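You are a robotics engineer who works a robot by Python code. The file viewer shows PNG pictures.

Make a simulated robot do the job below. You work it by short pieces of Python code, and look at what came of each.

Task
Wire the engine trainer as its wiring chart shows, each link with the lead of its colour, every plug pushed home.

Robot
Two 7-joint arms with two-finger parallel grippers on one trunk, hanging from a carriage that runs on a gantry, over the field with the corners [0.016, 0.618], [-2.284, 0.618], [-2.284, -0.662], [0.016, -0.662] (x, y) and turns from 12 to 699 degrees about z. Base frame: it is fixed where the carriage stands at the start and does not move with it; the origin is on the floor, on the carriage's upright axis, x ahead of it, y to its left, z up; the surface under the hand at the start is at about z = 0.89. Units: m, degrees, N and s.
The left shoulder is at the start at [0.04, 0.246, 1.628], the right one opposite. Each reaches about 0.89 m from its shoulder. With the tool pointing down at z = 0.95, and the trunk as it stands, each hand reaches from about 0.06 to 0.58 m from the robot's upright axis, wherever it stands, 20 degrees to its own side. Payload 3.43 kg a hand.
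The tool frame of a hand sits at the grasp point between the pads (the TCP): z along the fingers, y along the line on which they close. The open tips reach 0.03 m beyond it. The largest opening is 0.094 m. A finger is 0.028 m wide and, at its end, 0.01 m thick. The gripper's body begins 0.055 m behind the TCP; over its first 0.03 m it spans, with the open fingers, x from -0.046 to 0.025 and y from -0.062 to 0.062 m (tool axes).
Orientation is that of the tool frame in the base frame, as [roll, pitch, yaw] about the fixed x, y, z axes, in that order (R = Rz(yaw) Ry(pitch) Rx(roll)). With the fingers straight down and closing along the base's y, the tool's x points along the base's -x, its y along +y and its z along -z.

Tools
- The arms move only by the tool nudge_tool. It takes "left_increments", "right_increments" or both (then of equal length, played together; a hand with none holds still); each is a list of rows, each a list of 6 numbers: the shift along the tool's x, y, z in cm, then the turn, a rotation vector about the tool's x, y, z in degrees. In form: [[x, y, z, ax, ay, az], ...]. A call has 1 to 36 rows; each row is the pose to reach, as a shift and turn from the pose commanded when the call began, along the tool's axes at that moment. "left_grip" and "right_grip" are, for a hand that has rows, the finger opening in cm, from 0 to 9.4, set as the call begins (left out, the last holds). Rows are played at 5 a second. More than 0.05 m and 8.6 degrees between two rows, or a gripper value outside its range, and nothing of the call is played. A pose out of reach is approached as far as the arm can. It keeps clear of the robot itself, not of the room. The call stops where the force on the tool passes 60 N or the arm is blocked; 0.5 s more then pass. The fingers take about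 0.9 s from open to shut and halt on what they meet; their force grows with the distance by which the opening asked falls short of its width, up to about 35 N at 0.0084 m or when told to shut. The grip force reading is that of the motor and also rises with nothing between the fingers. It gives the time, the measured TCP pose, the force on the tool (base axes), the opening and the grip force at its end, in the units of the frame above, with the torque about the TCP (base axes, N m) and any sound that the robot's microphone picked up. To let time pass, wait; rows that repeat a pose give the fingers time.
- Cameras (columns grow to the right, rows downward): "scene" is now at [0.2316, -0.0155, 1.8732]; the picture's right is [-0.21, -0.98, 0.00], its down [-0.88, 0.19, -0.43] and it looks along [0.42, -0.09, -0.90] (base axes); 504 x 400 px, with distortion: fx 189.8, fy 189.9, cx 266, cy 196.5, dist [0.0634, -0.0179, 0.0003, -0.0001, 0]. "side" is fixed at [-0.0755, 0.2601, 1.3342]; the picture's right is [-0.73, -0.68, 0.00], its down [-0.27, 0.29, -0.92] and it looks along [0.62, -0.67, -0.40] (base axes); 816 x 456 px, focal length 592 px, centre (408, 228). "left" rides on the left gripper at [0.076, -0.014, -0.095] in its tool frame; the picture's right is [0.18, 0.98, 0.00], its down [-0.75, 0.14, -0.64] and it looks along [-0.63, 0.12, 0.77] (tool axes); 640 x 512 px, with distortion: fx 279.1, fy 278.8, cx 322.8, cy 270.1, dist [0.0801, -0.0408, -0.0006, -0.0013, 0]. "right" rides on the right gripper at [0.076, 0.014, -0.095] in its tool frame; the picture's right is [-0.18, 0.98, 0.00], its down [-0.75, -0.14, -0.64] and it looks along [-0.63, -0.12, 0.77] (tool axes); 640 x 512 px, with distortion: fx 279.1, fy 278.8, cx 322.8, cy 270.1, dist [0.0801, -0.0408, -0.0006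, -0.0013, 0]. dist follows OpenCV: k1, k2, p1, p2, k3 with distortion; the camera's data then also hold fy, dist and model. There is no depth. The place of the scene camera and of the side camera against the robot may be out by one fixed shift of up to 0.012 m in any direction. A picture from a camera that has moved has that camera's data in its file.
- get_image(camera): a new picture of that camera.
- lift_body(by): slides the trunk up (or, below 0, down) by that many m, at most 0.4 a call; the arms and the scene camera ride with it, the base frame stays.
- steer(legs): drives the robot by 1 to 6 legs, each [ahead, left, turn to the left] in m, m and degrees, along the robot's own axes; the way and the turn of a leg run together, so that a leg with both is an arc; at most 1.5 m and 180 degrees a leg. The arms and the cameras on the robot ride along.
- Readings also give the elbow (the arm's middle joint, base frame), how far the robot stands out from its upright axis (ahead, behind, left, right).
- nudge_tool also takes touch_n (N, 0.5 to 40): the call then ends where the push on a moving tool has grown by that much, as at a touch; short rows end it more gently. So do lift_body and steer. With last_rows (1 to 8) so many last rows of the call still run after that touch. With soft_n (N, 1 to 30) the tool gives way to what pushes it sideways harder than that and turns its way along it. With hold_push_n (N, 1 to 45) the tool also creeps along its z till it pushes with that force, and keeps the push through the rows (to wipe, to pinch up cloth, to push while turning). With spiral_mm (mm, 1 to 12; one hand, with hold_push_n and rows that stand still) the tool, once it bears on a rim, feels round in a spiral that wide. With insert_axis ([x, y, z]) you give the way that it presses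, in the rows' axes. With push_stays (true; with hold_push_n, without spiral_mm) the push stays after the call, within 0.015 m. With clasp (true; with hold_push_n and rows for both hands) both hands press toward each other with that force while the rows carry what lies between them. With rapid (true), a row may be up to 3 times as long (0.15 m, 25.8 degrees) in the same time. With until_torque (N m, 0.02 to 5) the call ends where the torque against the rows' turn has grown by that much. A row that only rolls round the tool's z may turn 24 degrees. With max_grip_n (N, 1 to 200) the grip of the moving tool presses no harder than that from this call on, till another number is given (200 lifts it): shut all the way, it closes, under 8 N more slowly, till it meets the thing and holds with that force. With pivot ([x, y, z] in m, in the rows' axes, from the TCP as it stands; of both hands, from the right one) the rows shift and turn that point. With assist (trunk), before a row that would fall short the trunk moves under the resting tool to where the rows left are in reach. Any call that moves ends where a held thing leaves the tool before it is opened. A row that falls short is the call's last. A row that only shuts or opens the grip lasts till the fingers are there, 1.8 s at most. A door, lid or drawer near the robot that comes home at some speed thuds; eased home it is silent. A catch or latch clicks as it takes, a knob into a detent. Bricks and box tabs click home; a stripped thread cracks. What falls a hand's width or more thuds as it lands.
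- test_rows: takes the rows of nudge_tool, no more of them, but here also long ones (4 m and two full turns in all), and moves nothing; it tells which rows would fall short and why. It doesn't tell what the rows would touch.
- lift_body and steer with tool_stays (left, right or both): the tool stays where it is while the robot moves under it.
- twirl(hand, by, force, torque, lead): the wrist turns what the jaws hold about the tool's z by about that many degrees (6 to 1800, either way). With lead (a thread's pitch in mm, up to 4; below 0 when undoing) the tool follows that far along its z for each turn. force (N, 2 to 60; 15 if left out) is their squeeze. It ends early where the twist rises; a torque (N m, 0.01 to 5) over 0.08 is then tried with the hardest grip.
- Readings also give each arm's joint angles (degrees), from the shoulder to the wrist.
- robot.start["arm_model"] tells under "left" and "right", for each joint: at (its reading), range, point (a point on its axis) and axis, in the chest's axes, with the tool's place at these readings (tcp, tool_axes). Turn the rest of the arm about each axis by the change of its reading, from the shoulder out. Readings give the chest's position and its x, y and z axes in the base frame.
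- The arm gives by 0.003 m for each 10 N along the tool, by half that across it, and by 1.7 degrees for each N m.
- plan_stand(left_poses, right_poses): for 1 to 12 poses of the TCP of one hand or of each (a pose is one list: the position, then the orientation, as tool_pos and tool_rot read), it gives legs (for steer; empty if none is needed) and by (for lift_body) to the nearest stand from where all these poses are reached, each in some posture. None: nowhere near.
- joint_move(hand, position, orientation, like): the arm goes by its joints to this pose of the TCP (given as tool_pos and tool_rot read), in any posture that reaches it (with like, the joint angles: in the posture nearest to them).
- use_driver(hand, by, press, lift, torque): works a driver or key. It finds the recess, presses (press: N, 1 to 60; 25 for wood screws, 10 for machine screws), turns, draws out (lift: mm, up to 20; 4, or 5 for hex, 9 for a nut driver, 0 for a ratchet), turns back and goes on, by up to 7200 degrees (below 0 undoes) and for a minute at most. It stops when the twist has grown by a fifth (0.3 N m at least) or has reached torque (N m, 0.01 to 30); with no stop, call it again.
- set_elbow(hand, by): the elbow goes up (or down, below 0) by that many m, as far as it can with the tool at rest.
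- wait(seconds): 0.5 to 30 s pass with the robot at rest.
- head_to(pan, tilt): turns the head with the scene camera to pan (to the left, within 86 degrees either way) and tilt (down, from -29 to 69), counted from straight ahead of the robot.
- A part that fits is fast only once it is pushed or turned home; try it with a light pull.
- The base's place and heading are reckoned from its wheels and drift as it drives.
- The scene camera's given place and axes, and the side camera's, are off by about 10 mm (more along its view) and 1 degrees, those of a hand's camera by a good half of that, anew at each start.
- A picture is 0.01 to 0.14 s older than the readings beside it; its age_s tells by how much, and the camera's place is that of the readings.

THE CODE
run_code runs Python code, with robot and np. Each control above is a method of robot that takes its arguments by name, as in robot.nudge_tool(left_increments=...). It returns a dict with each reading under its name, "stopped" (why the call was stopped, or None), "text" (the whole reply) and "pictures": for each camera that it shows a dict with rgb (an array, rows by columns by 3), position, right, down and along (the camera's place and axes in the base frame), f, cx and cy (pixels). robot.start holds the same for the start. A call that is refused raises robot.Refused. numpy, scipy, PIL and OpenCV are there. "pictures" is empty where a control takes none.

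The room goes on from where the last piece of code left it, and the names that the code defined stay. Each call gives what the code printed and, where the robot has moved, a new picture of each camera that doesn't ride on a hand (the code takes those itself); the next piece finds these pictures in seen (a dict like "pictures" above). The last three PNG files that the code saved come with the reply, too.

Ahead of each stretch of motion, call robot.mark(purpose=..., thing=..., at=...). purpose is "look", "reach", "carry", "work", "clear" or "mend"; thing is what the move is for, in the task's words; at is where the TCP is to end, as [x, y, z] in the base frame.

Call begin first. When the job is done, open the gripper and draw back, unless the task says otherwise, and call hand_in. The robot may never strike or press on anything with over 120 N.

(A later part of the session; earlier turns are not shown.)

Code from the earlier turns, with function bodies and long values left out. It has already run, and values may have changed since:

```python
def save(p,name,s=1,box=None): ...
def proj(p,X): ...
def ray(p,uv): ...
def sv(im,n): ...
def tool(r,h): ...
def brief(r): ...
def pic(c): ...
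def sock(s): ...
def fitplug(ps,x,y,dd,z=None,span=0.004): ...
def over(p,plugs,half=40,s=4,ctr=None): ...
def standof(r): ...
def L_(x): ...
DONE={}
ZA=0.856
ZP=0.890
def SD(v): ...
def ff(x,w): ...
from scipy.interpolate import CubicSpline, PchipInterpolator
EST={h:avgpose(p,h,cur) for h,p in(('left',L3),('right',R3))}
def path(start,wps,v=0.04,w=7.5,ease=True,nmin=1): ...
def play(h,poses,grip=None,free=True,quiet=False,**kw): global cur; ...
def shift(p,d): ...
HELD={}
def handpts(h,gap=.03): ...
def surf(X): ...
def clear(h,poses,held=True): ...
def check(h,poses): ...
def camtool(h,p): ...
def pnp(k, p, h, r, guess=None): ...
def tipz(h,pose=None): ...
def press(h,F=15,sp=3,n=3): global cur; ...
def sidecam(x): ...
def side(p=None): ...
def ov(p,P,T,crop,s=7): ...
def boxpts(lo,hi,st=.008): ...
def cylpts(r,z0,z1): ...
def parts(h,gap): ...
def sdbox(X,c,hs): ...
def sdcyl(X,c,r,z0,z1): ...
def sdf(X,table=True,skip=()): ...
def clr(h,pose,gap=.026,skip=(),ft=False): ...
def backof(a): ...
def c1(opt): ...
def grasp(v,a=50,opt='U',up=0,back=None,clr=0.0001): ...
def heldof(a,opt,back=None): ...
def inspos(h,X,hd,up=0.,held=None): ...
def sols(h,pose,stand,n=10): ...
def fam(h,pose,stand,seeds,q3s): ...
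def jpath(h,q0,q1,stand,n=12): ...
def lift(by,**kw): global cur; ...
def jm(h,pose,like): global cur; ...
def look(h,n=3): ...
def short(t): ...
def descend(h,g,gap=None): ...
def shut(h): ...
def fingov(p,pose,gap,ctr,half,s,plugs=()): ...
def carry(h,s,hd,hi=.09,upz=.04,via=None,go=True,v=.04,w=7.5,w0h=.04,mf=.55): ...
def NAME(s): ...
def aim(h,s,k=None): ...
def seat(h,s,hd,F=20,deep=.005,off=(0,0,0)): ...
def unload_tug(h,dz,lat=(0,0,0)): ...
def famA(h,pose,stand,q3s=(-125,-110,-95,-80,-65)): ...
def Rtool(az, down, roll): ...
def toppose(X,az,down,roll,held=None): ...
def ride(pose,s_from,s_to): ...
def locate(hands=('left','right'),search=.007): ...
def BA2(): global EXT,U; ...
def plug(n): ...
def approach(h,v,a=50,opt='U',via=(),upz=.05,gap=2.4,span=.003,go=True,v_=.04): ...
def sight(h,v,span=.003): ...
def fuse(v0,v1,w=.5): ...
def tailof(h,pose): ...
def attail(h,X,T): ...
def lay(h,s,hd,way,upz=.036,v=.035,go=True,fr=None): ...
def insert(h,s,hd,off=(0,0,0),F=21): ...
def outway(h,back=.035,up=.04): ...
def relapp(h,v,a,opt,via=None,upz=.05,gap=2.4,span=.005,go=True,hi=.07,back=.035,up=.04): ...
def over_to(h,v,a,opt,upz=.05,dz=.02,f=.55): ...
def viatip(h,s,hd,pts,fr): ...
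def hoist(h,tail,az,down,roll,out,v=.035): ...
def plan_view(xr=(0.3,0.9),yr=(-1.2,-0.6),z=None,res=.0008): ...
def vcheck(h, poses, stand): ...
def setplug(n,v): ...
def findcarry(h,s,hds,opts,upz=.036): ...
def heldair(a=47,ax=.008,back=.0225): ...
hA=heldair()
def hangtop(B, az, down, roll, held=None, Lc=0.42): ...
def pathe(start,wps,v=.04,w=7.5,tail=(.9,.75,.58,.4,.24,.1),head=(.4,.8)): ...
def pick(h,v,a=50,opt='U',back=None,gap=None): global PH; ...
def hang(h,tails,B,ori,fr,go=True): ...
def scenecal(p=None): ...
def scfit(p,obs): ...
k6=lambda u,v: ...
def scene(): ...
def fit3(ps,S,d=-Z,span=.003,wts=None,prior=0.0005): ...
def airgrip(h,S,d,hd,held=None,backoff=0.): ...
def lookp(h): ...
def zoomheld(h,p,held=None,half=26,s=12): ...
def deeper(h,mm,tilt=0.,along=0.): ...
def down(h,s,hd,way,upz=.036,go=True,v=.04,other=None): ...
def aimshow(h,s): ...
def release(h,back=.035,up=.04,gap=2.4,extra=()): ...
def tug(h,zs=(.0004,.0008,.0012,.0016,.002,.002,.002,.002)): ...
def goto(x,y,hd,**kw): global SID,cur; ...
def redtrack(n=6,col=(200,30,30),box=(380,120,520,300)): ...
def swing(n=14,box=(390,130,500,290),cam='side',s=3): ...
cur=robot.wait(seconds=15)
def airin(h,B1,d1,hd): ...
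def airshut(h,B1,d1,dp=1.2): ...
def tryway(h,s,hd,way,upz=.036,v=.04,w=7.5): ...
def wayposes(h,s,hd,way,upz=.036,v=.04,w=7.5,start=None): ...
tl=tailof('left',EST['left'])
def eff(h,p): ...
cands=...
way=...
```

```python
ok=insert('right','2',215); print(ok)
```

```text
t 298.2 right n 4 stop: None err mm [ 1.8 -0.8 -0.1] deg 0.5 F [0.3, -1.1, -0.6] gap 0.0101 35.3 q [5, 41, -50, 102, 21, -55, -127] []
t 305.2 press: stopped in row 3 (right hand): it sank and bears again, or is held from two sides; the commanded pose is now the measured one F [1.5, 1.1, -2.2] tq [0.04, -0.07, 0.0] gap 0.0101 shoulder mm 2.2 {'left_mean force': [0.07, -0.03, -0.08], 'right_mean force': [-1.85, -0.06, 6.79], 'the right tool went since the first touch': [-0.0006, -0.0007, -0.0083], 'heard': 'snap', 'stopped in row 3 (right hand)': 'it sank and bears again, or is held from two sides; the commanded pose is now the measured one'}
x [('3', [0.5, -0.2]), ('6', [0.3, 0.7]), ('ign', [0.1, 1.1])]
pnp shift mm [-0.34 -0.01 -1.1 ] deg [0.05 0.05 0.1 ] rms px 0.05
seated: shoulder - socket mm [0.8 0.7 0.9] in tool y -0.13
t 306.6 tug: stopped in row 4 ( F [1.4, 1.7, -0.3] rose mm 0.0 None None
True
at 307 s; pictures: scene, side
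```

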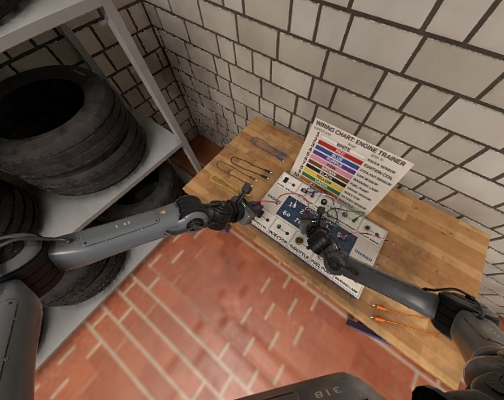

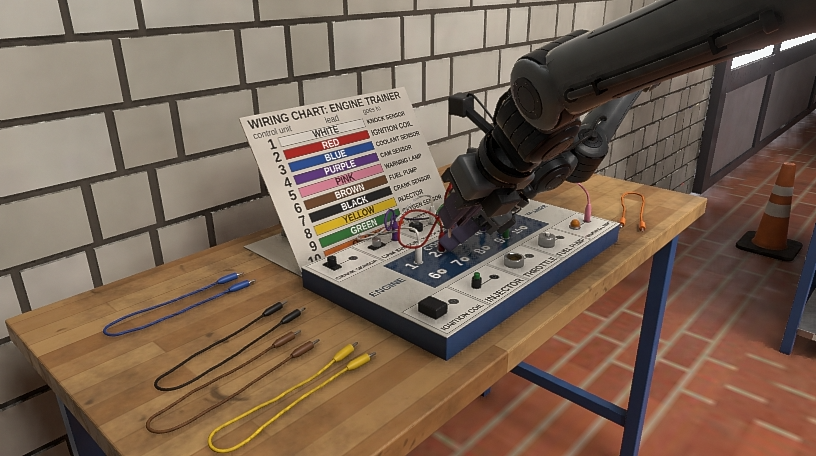

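```python
pk=(np.array([.46,-.64,1.20]),Rtool(55,42,180))
if release('right',extra=[pk]):
    WHAT='red lead, second plug'
    for hd in(175,190): down('left','ign',hd,[((.408,-.35,1.0),None)],go=False)
    cS=side(); save(cS,'s.png',3,(300,100,660,360)); save(pic('right'),'r.png',1.5,(0,0,640,400))
```

```text
right row 8, 9, 10, 11 (row 8: joint 4 at its end (1 is at the shoulder); short by 0.013 m and 1.0 degree
at 307 s; pictures: scene, side
```

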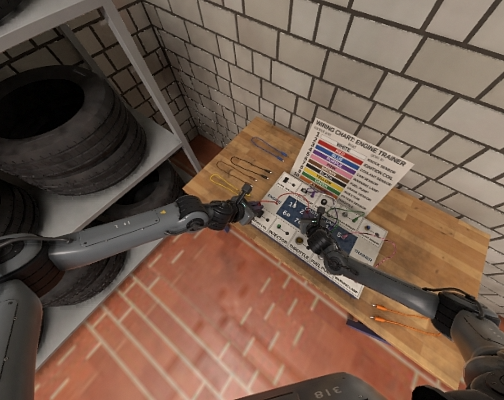

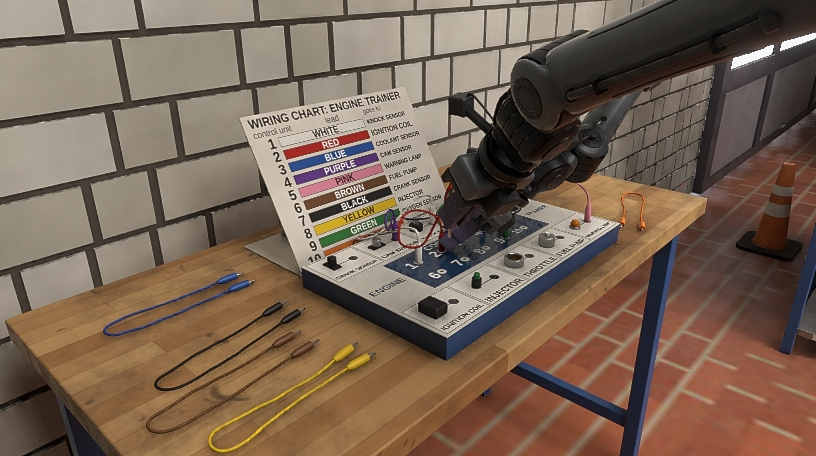

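```python
pk=(np.array([.52,-.58,1.19]),Rtool(60,42,180))
if release('right',extra=[pk]):
    WHAT='red lead, second plug'
    for hd in(175,190): down('left','ign',hd,[((.408,-.35,1.0),None)],go=False)
    cS=side(); save(cS,'s.png',3,(300,100,660,360)); save(pic('right'),'r.png',1.5,(0,0,640,400))
```

```text
t 310.3 right n 14 stop: None err mm [0.1 0.2 1.2] deg 0.6 F [0.2, 0.0, 0.7] gap 0.0238 0.0 q [2, 99, -32, 142, -14, -35, -81] []
5 OK hand clear [ 21  88 167] to other hand 0.245 span [0.3  0.31 0.33]
6 OK hand clear [ 23  85 168] to other hand 0.242 span [0.3  0.3  0.32]
at 310 s; pictures: scene, side, s.png, r.png
```

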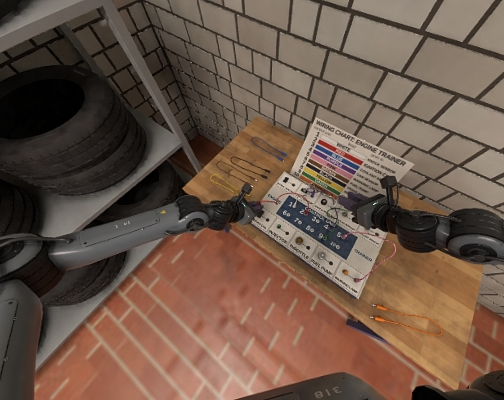

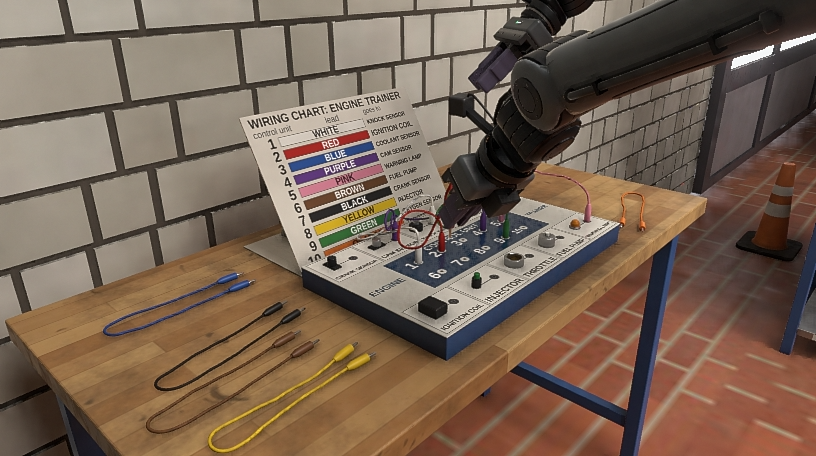

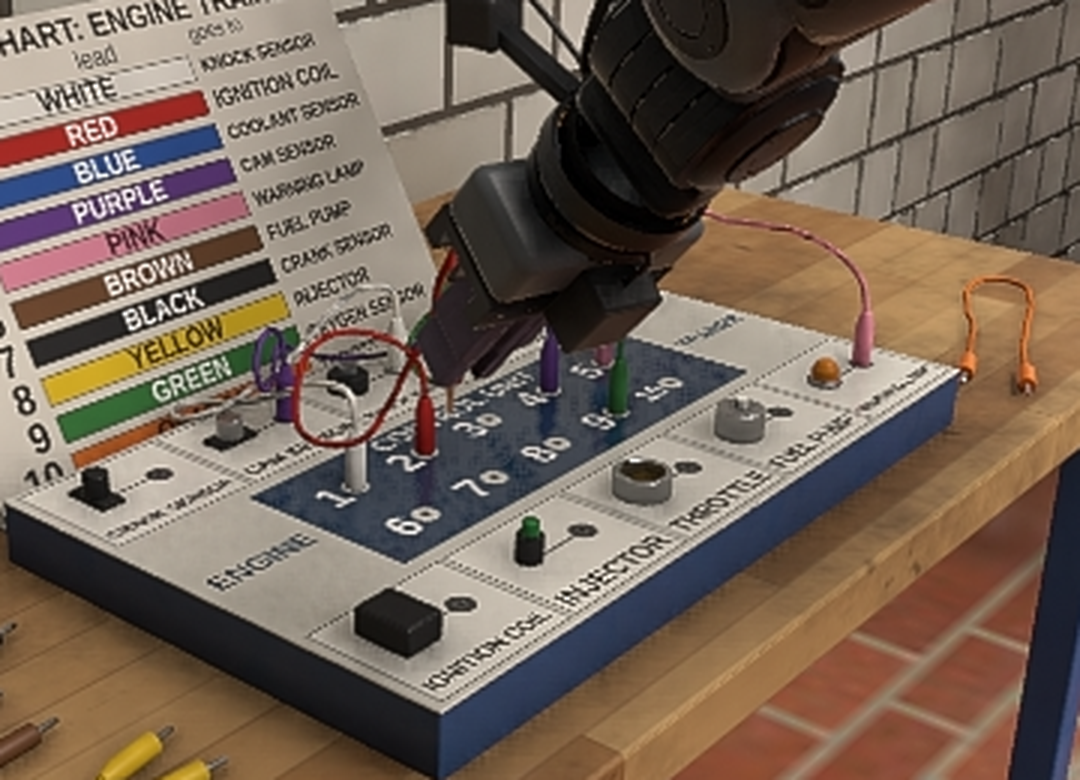

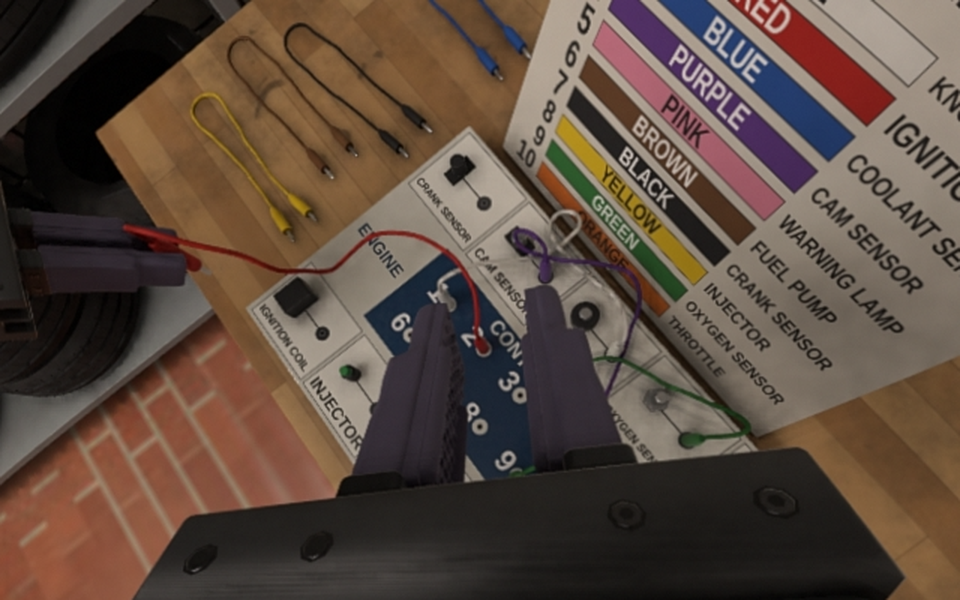

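```python
cRb=lookp('right')
if down('left','ign',185,[((.408,-.35,1.0),None)],v=.03): p=aimshow('left','ign')
```

```text
x [('3', [-0.2, 0.2]), ('8', [-0.0, 0.1]), ('crank', [0.5, 0.0]), ('ign', [0.2, 0.5])]
pnp shift mm [-0.1  -0.6  -0.34] deg [-0.04  0.07 -0.03] rms px 0.07
6 OK hand clear [ 23  89 168] to other hand 0.243 span [0.3  0.3  0.33]
t 311.9 left n 6 stop: None err mm [ 1.9 -1.3  0.7] deg 0.1 F [0.1, 0.5, 0.5] gap 0.0096 34.5 q [59, 19, -108, 88, -9, -37, -94] []
x [('3', [1.3, -0.5]), ('6', [1.4, -0.2]), ('7', [1.3, -0.4]), ('8', [1.1, -0.5]), ('inj', [1.1, -0.3]), ('thr', [0.9, -0.6])]
pnp shift mm [-0.53 -0.67 -0.38] deg [-0.03 -0.08  0.08] rms px 0.04
tip - socket mm [ 0.4 -1.5 21.6] lean deg 0.1
at 312 s; pictures: scene, side, o1.png, r.png, s.png
```

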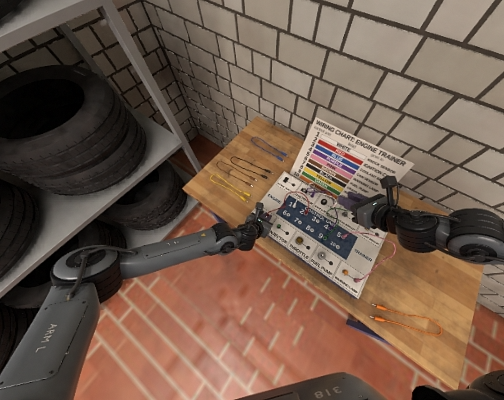

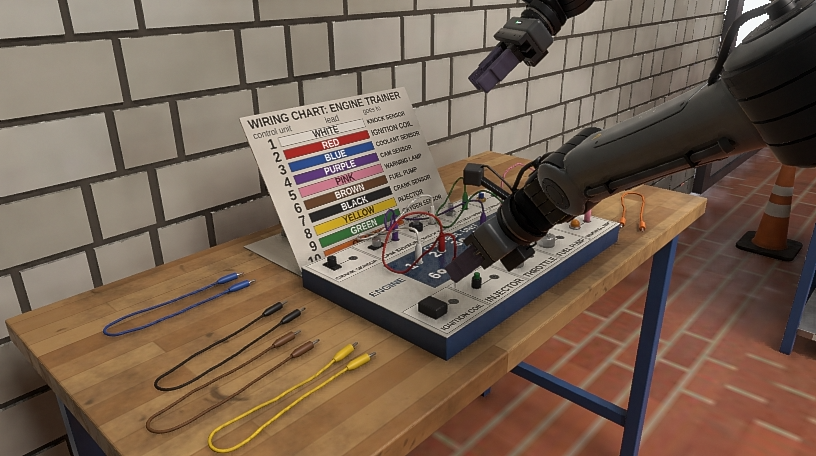

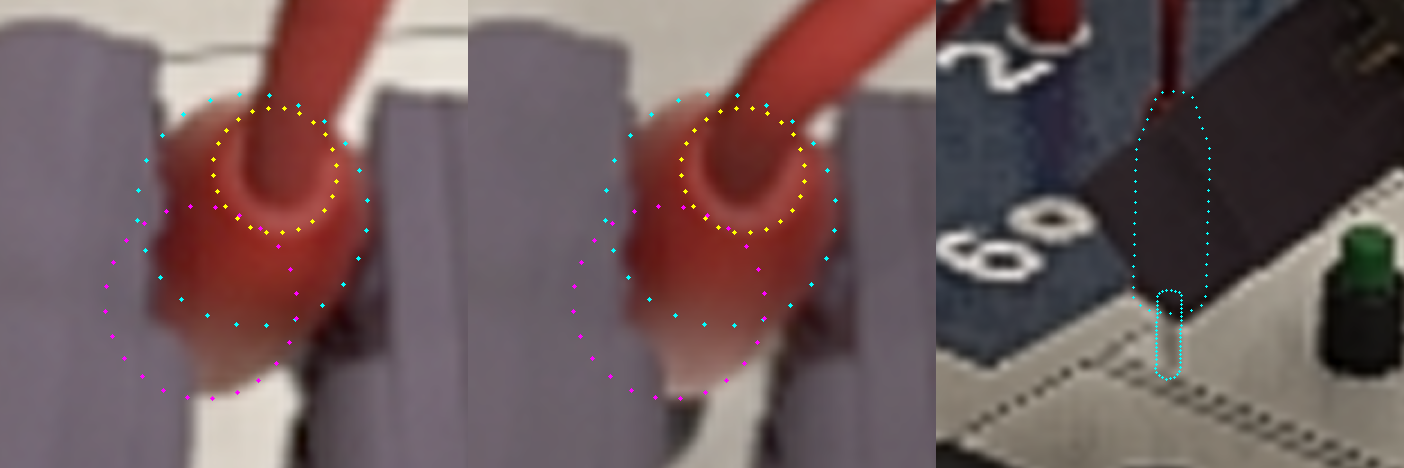

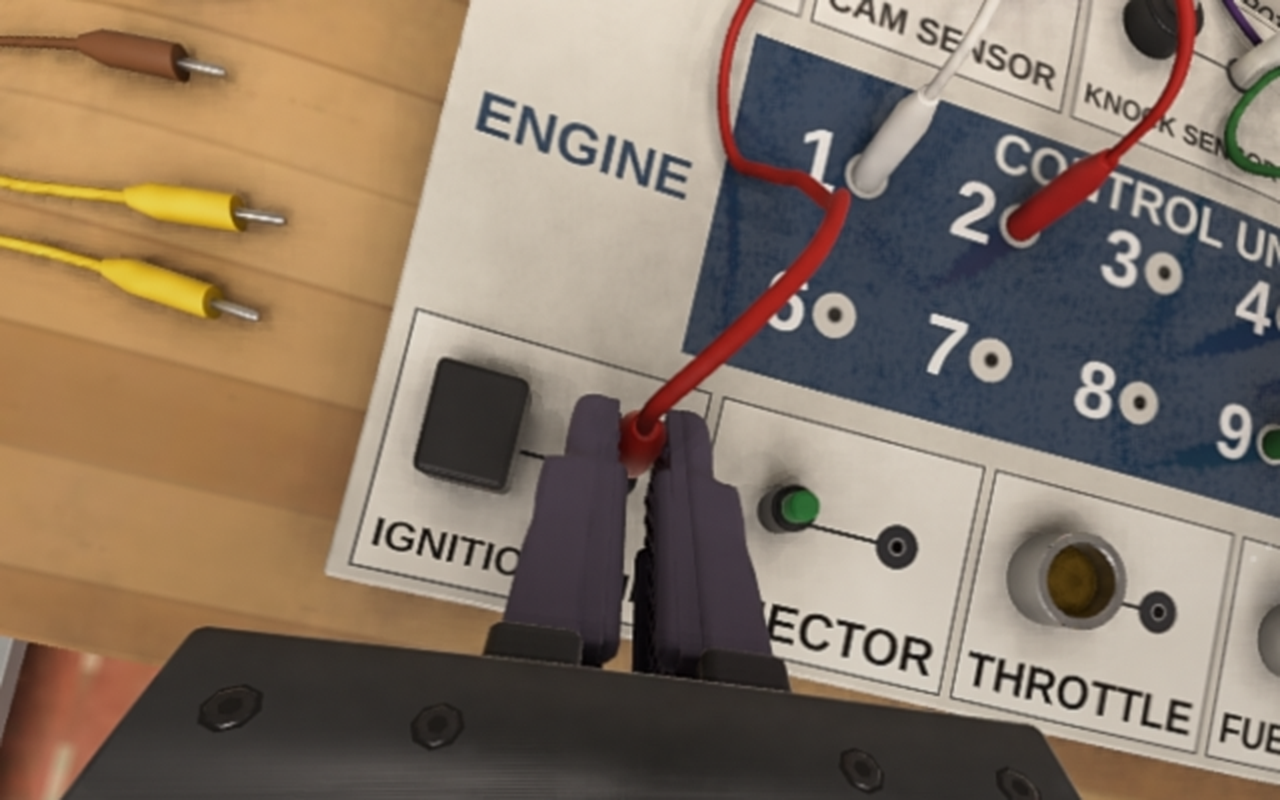

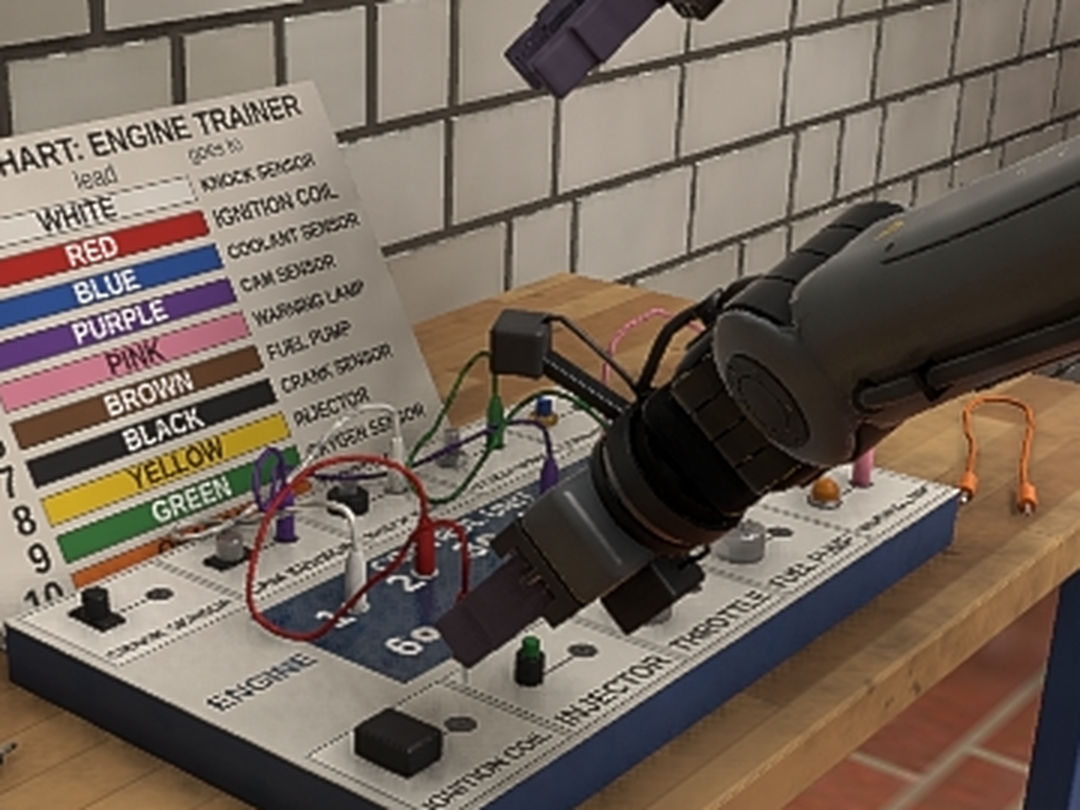

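```python
ok=insert('left','ign',185); print(ok)
cS=side(); vs={}
for n,g0 in(('blue0',(.745,-.205,-90)),('blue1',(.785,-.205,-90)),('black0',plug('black0')),('black1',(.648,-.208,-82))):
    vs[n]=fitplug(cRb,*g0,span=.012); vs[n]=fitplug(cRb,*vs[n],span=.003); print(n,vs[n],fitplug(cS,*vs[n],span=.006))
sv(np.hstack([over(cRb,[SD(v) for v in vs.values()],65,6,ctr=np.array([.70,-.2,ZA])),over(cS,[SD(v) for v in vs.values()],65,6,ctr=np.array([.70,-.2,ZA]))]),'o1.png')
```

```text
t 313.2 left n 4 stop: None err mm [ 0.5  1.  -0.4] deg 0.0 F [0.3, 0.2, 0.8] gap 0.0095 35.2 q [58, 18, -109, 85, -7, -36, -95] []
t 317.6 press: stopped in row 3 (left hand): it sank and bears again, or is held from two sides; the commanded pose is now the measured one F [1.8, -0.2, 0.8] tq [0.01, -0.01, 0.01] gap 0.0101 shoulder mm -0.9 {'left_mean force': [-1.18, -1.06, 7.09], 'right_mean force': [-0.17, 0.05, -0.06], 'the left tool went since the first touch': [-0.0008, 0.0002, -0.0064], 'heard': 'snap', 'stopped in row 3 (left hand)': 'it sank and bears again, or is held from two sides; the commanded pose is now the measured one'}
x [('3', [0.3, 0.7]), ('6', [0.6, 0.6]), ('7', [0.4, 0.6]), ('8', [0.4, 0.5]), ('inj', [0.4, 0.5])]
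pnp shift mm [-0.4  -0.73 -0.45] deg [-0.06 -0.08  0.02] rms px 0.05
seated: shoulder - socket mm [ 0.6  0.2 -1.6] in tool y -0.19
t 319.4 tug: NO STOP F [3.1, 0.7, -0.3] rose mm 0.0 [3.62, 0.83, -0.09] None
False
blue0 [  0.7502  -0.2119 -91.9499] [  0.7522  -0.214  -89.1313]
blue1 [  0.7899  -0.2128 -91.7374] [  0.7917  -0.2159 -89.8737]
black0 [  0.6067  -0.2107 -81.755 ] [  0.6077  -0.212  -81.5335]
black1 [  0.6463  -0.2051 -81.5138] [  0.6476  -0.2062 -80.6386]
at 319 s; pictures: scene, side, o1.png
```

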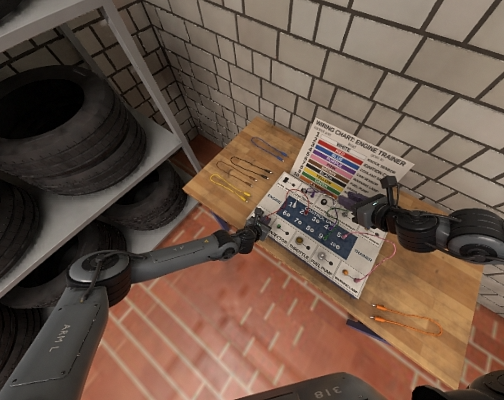

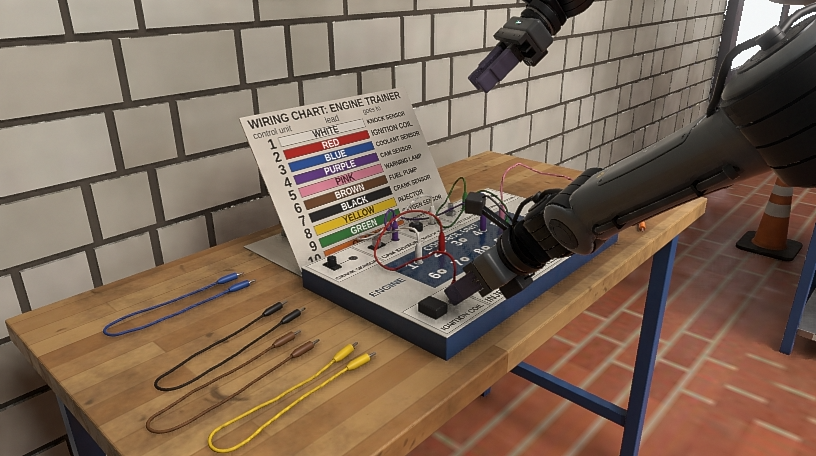

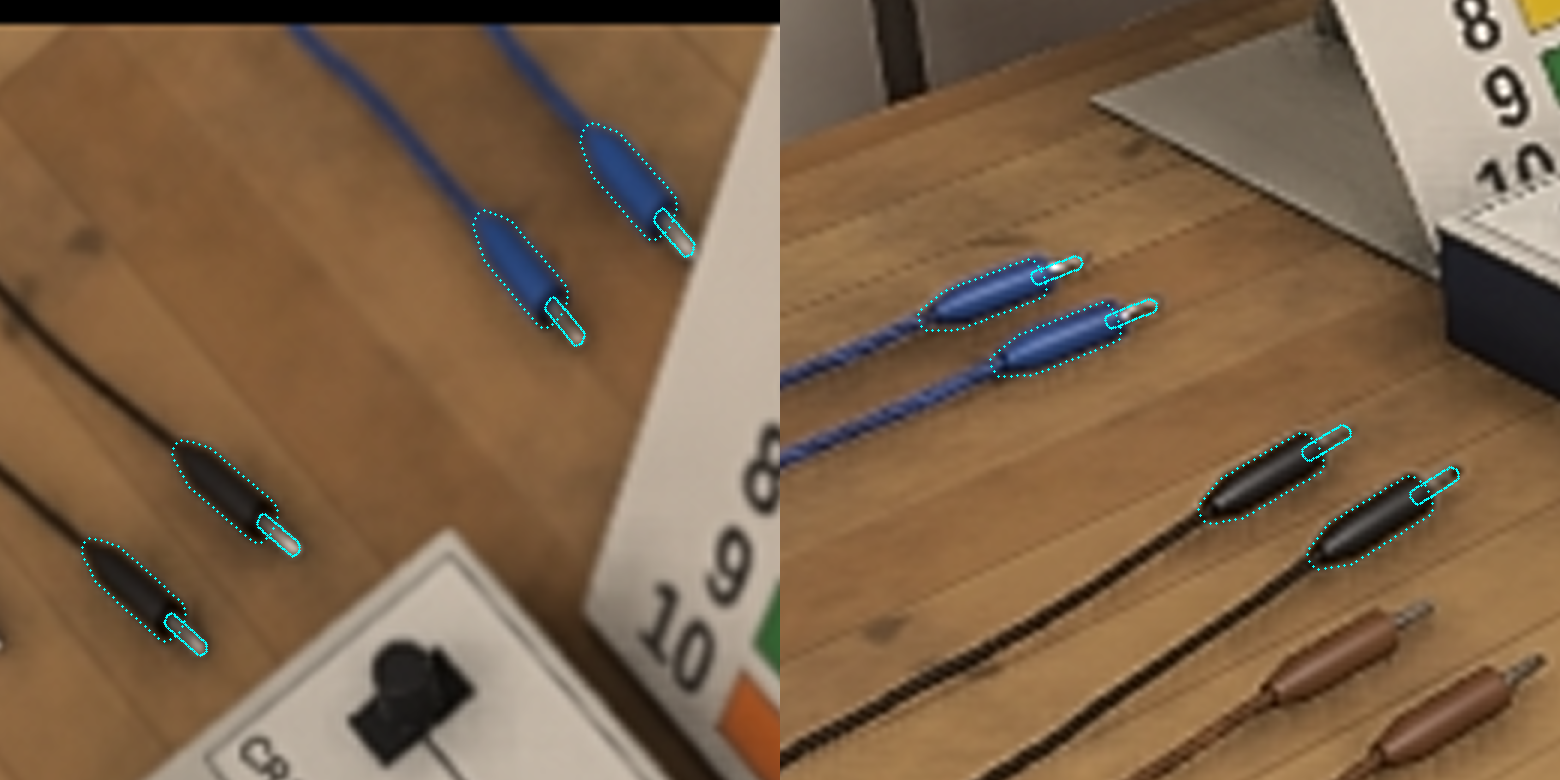

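```python
DONE['ign']='red'
for n in vs: setplug(n,vs[n])
import functools
_tug=tug
def tug(h,zs=(.0005,.001,.0015,.002,.0024,.0028,.0032,.0035)): return _tug(h,zs)
h47=heldof(47,'U'); Qs=(-125,-105,-85,-65,-45)
def M(h,pose,st): return int(round(famA(h,pose,st,Qs)[0]))
for y0,hd0 in((-.43,-20),(-.40,-30),(-.45,-25)):
    print('stand',y0,hd0)
    print('  blue pick',[(z,M('left',grasp(plug('blue0'),47,'U'),(.012,y0,z,hd0))) for z in(1.24,1.30,1.36)])
    for z in(1.36,1.42):
        st=(.012,y0,z,hd0)
        print('  z',z,'picks',[M('left',grasp(plug(n),47,'U'),st) for n in('black0','brown0','yellow0')],
          'L',[M('left',inspos('left',sock(s),hd,0,h47),st) for s,hd in(('3',160),('crank',170),('6',150),('inj',165))],
          'R',[M('right',inspos('right',sock(s),hd,0,hA),st) for s,hd in(('cool',180),('7',200),('fuel',185),('8',200))])
```

```text
stand -0.43 -20
  blue pick [(1.24, 22), (1.3, -99), (1.36, -99)]
  z 1.36 picks [60, 59, 47] L [42, 38, 21, 20] R [51, 42, 27, 42]
  z 1.42 picks [59, 62, 57] L [49, 47, 31, 22] R [46, 40, 36, 48]
stand -0.4 -30
  blue pick [(1.24, 38), (1.3, 32), (1.36, -99)]
  z 1.36 picks [62, 52, 40] L [38, 33, 18, 20] R [36, 36, 34, 44]
  z 1.42 picks [69, 63, 51] L [46, 42, 29, 26] R [29, 34, 43, 41]
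stand -0.45 -25
  blue pick [(1.24, 22), (1.3, -99), (1.36, -99)]
  z 1.36 picks [62, 59, 46] L [36, 34, 18, 18] R [42, 35, 30, 43]
  z 1.42 picks [61, 70, 57] L [43, 43, 28, 22] R [37, 33, 39, 41]
at 319 s; pictures: none, as the robot has not moved
```

```python
pk=(np.array([.20,-.22,1.19]),Rtool(15,42,180))
sB=(.012,-.41,1.27,-27)
if release('left',extra=[pk]):
    cS=side(); save(cS,'s.png',3,(300,100,660,360))
    WHAT='blue lead, first plug'; gB=grasp(plug('blue0'),47,'U')
    robot.mark(purpose='reach',thing=WHAT,at=L_(gB[0]))
    goto(sB[0],sB[1],sB[3]); brief(cur)
    locate(); BA2()
    sv(np.hstack([pic('left')['rgb'],pic('right')['rgb']]),'r.png')
```

```text
t 323.6 left n 16 stop: None err mm [ 1.1 -0.1  3.1] deg 0.5 F [0.2, 0.7, -1.2] gap 0.0239 0.0 q [77, 68, -96, 135, -31, -37, -78] []
t 327.4 steer [  0.046   0.261 -73.37 ] None [  0.0145  -0.4132   1.4631 -27.9181] [0.0117, -0.4147, -28.0]
t 327.4 stopped: None
  left [0.4875, -0.4781, 1.1921] [-179.7, -47.7, -59.5] F [0.3, -0.2, 0.3] gap 0.0239 0.1 q [76.8, 67.6, -96.2, 135.3, -31.5, -36.8, -78.5]
  right [0.2273, -0.8822, 1.1906] [-179.8, -47.6, -14.8] F [0.5, 0.7, -0.3] gap 0.0238 0.2 q [1.7, 98.2, -32.1, 141.3, -13.4, -34.8, -82.0]
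  base [0.0117, -0.4147, -28.0] [0.0145, -0.4132, 1.4631]
l5_3274 [('7', [1.6, -0.6]), ('8', [1.8, -0.5]), ('10', [1.9, -0.4]), ('crank', [1.6, -0.6]), ('cool', [2.0, -0.1]), ('fuel', [2.1, -0.4])]
r5_3274 [('3', [1.2, -0.1]), ('6', [1.3, -0.1]), ('7', [1.3, -0.0]), ('8', [1.2, -0.1]), ('10', [1.1, -0.1]), ('cool', [0.8, -0.1]), ('inj', [1.3, -0.1]), ('thr', [1.3, -0.0]), ('fuel', [0.9, 0.2])]
stand 5 [-1.6   0.48 -0.13] pan [ 0.5375 -0.5419  0.8893 -0.0014] ext [0.  2.8 1.3] [-2.3 -1.7 -2.6]
at 327 s; pictures: scene, side, s.png, r.png
```

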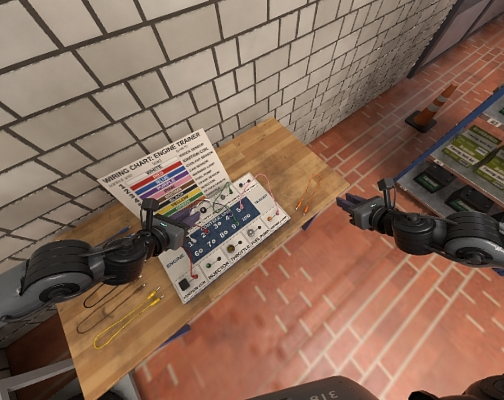

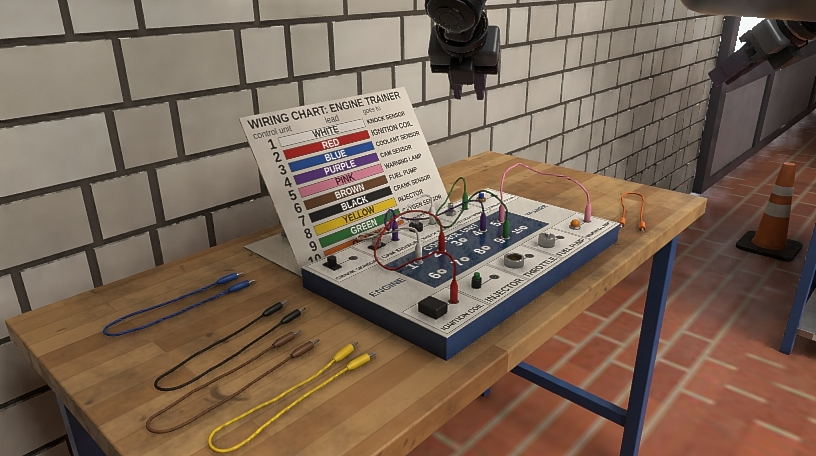

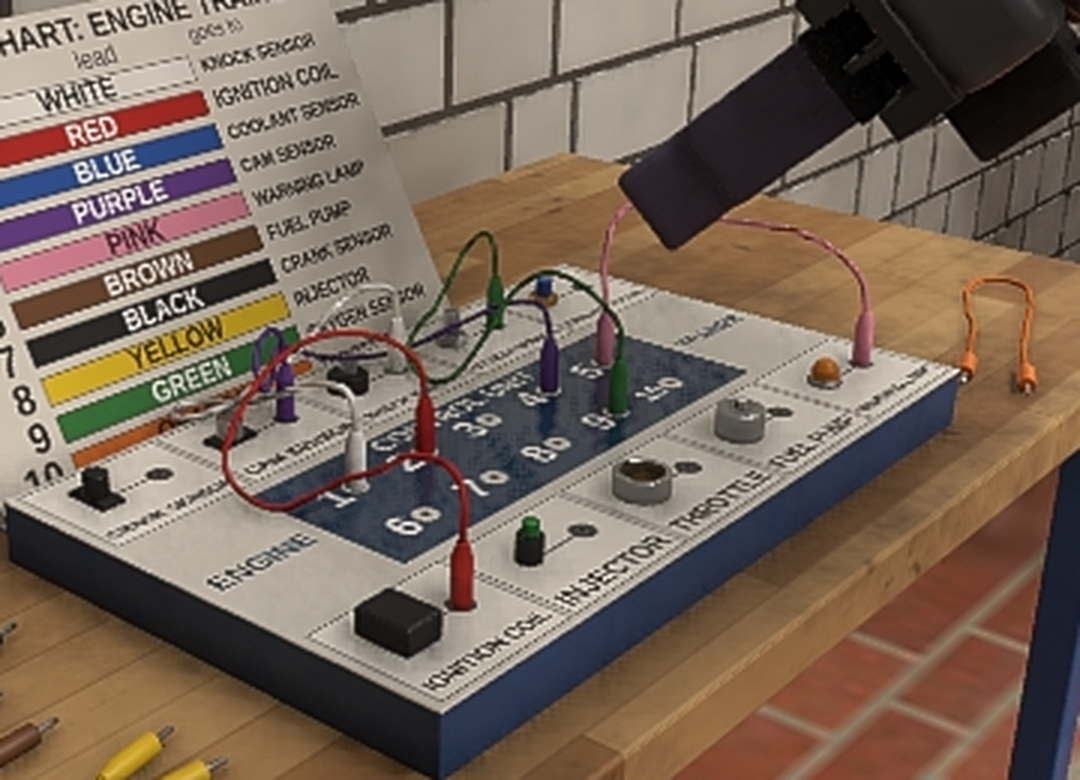

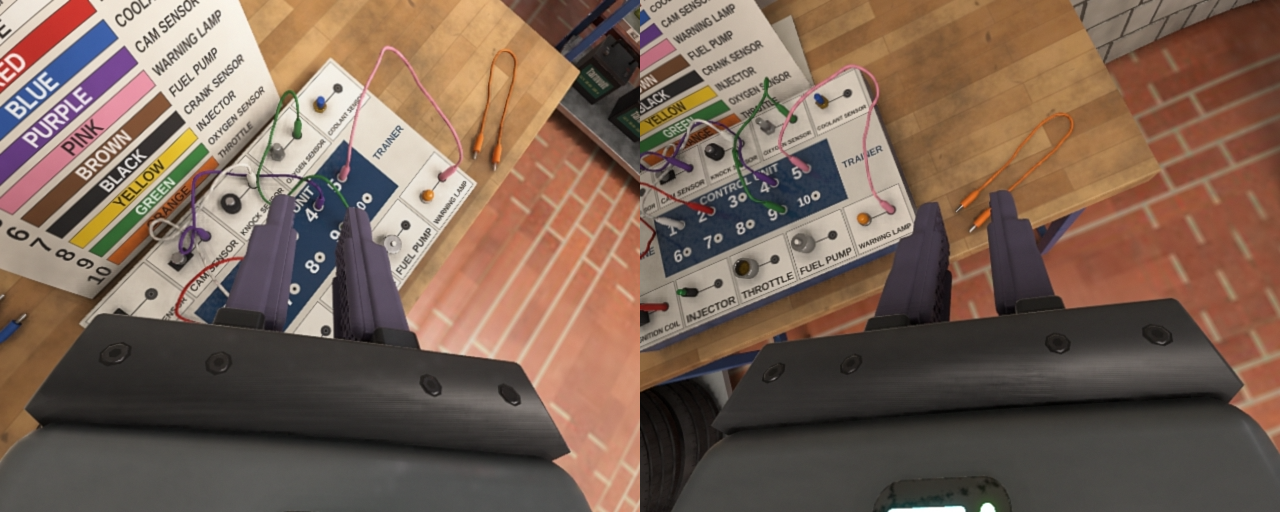

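```python
cLa=lookp('left'); cRa=lookp('right'); cS=side()
save(cLa,'o1.png',4,(280,20,500,220)); save(cRa,'r.png',5,(110,40,290,230)); save(cS,'s.png',7,(470,140,610,240))
```

```text
x [('7', [0.1, -0.3]), ('8', [0.3, -0.3]), ('10', [0.4, -0.2]), ('crank', [0.1, -0.3]), ('cool', [0.5, 0.0]), ('fuel', [0.5, -0.2])]
pnp shift mm [-0.07  0.51  0.18] deg [-0.    0.03 -0.09] rms px 0.04
x [('3', [-0.2, 0.2]), ('6', [-0.1, 0.2]), ('7', [-0.1, 0.3]), ('8', [-0.2, 0.3]), ('10', [-0.3, 0.2]), ('cool', [-0.4, 0.2]), ('inj', [-0.1, 0.2]), ('thr', [-0.1, 0.3]), ('fuel', [-0.4, 0.4])]
pnp shift mm [ 0.59 -0.66  0.13] deg [-0.01  0.01  0.05] rms px 0.03
at 327 s; pictures: o1.png, r.png, s.png
```

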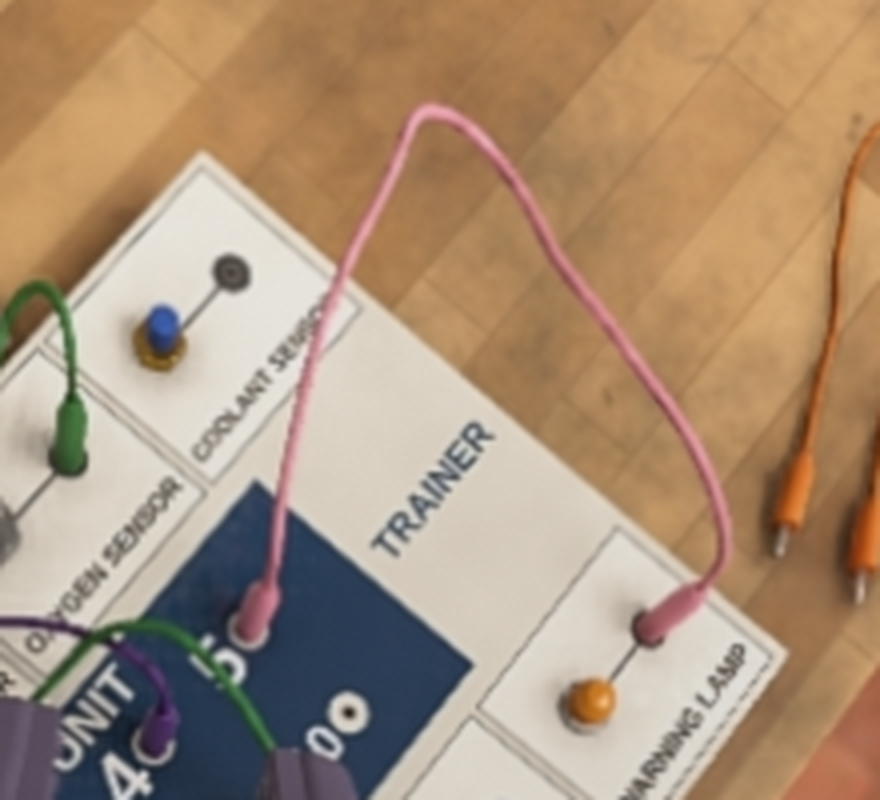

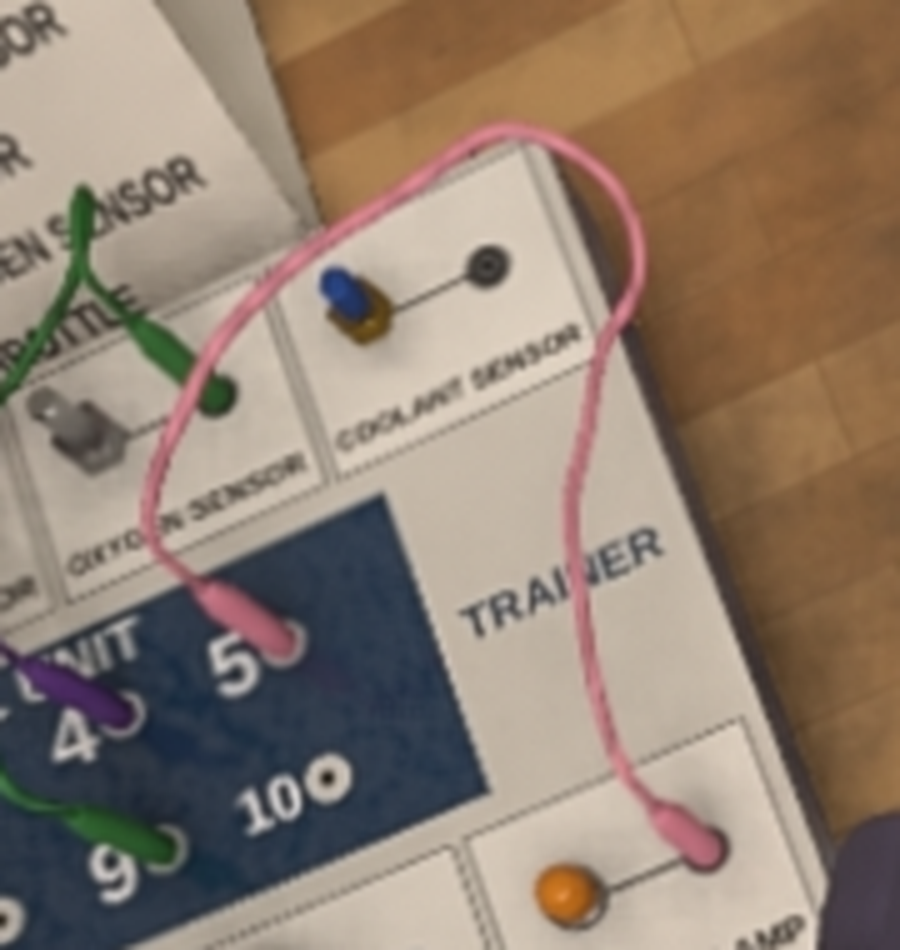

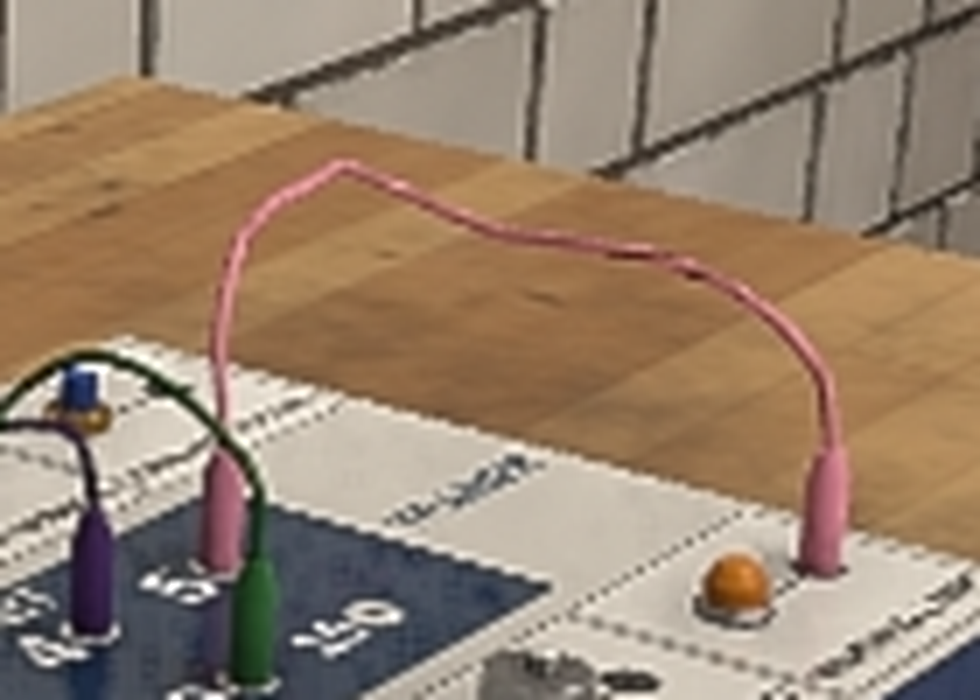

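```python
def poly(pts,o,s): return np.array(pts,float)/s+np.array(o)-.5
def pdist(q,pl):
    a=pl[:-1]; b=pl[1:]; t=np.clip(((q[:,None]-a)*(b-a)).sum(2)/((b-a)**2).sum(1),0,1); return np.linalg.norm(q[:,None]-(a+t[...,None]*(b-a)),axis=2).min(1)
def curve3(c0,p0,others,zr=(.89,1.1)):
    o=[]
    for uv in p0:
        r=ray(c0,uv)[0]; zs=np.arange(*zr,.001); X=c0['position']+np.outer((zs-c0['position'][2])/r[2],r)
        e=sum(pdist(proj(c,X),pl)**2 for c,pl in others); i=e.argmin(); o.append(np.r_[X[i],np.sqrt(e[i])])
    return np.array(o)
pl_=poly([(270,585),(283,500),(305,390),(340,275),(385,195),(425,112),(480,140),(550,250),(620,345),(690,440),(722,520),(705,590)],(280,20),4)
pr_=poly([(200,585),(148,520),(175,425),(230,325),(320,245),(420,185),(510,130),(600,175),(638,260),(600,350),(572,490),(585,640),(615,760),(655,810)],(110,40),5)
ps_=poly([(222,450),(218,340),(245,235),(290,195),(345,165),(420,197),(500,233),(600,245),(690,265),(770,315),(820,380),(828,450)],(470,140),7)
PINK=curve3(cLa,pl_,[(cRa,pr_),(cS,ps_)]); print(np.round(PINK,3))
pk3=PchipInterpolator(np.arange(len(PINK)),PINK[:,:3])(np.linspace(0,len(PINK)-1,120))
s_=standof(cur)
for hd in(160,180,200,220,240,260,280):
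    p=inspos('right',sock('cool'),hd,0,hA); hp=np.vstack(parts('right',.012))@p[1].T+p[0]
    D=np.linalg.norm(hp[:,None]-pk3[None],axis=2)
    print(hd,'pink dist mm',round(D.min()*1000),clr('right',p,.024),M('right',p,(s_[0],s_[1],1.42,s_[3])),M('right',p,(s_[0],s_[1],1.36,s_[3])))
```

```text
[[ 0.539 -0.667  0.926  0.75 ]
 [ 0.55  -0.679  0.953  0.382]
 [ 0.566 -0.708  0.963  0.484]
 [ 0.581 -0.745  0.967  0.434]
 [ 0.587 -0.778  0.967  0.119]
 [ 0.597 -0.818  0.961  0.052]
 [ 0.579 -0.836  0.95   0.301]
 [ 0.535 -0.82   0.951  0.398]
 [ 0.494 -0.801  0.96   0.493]
 [ 0.454 -0.788  0.962  0.512]
 [ 0.426 -0.781  0.953  1.116]
 [ 0.41  -0.777  0.927  1.372]]
160 pink dist mm 1 [3, 48, 132] 30 35
180 pink dist mm 1 [3, 48, 136] 34 40
200 pink dist mm 2 [3, 48, 137] 30 38
220 pink dist mm 1 [3, 50, 138] -99 22
240 pink dist mm 2 [3, 59, 139] -99 -99
260 pink dist mm 7 [3, 67, 139] -99 -99
280 pink dist mm 20 [3, 68, 137] -99 -99
at 327 s; pictures: none, as the robot has not moved
```

```python
vA=plug('blue0'); gB=grasp(vA,47,'U'); pre=grasp(vA,47,'U',.05); dz=s_[2]-1.27
print([(z,M('left',gB,(s_[0],s_[1],z,s_[3]))) for z in(1.25,1.27,1.29,1.31)],clr('left',gB))
tg=shift(pre,[0,0,dz])
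mid=(np.array([.63,-.30,1.19]),Rtool(-75,45,-90))
poses=path(EST['left'],[mid,tg],w=8); print(len(poses),np.min([clr('left',p) for p in poses],0),check('left',poses+[shift(gB,[0,0,dz])]))
```

```text
[(1.25, 31), (1.27, 24), (1.29, 22), (1.31, 22)] [74, 49, 25]
22 [104 132 183] every row is in reach
at 327 s; pictures: scene, side
```

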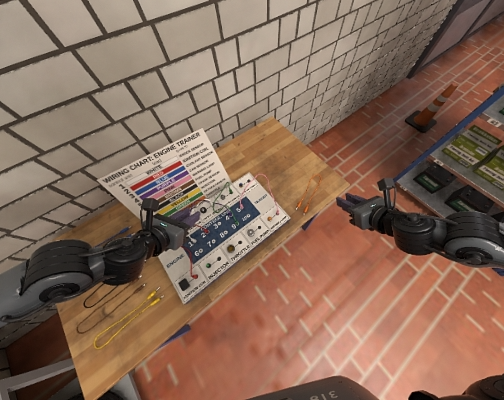

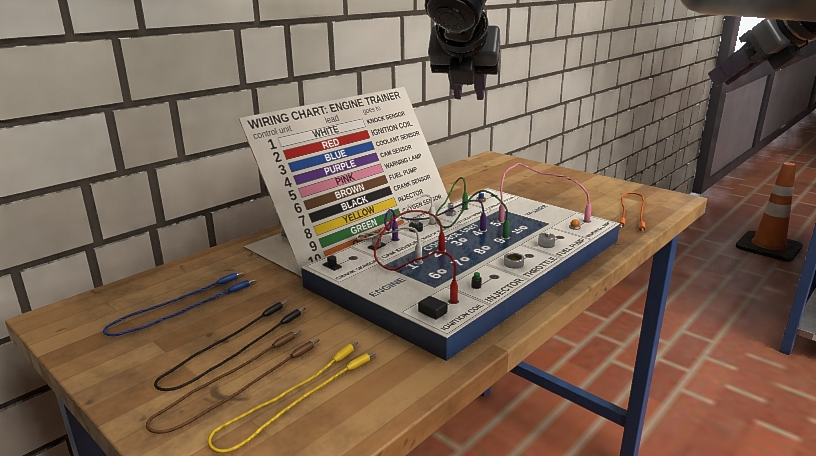

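```python
robot.mark(purpose='reach',thing=WHAT,at=L_(gB[0]))
play('left',poses,grip=2.4)
if not cur['stopped'] and np.linalg.norm(tool(cur,'left')[0]-tg[0])<.008:
    lift(-(tool(cur,'left')[0][2]-pre[0][2]))
    vN=sight('left',vA); print(vA); brief(cur)
```

```text
t 332.2 left n 22 stop: None err mm [-1.2 -1.3  0.4] deg 0.2 F [0.3, -0.4, 0.2] gap 0.0239 0.1 q [78, 58, -104, 36, -59, 62, 15] []
t 335.3 lift None [0.015, -0.4127, 1.2723]
plug [  0.7502  -0.2093 -92.8697] shift [-1.7  3.  -0.9]
[  0.7519  -0.2124 -91.9569]
t 335.3 stopped: None
  left [0.7525, -0.1785, 0.9296] [180.0, 46.8, 88.1] F [0.2, -0.8, -0.3] gap 0.0239 0.0 q [77.3, 57.5, -103.3, 35.2, -58.9, 61.5, 14.7]
  right [0.2276, -0.8813, 0.9973] [-179.8, -47.6, -14.9] F [0.1, -1.0, 0.3] gap 0.0238 0.0 q [1.9, 97.8, -32.6, 141.2, -13.3, -34.9, -82.5]
  base [0.0118, -0.4146, -28.0] [0.015, -0.4127, 1.2723]
at 335 s; pictures: scene, side, o1.png
```

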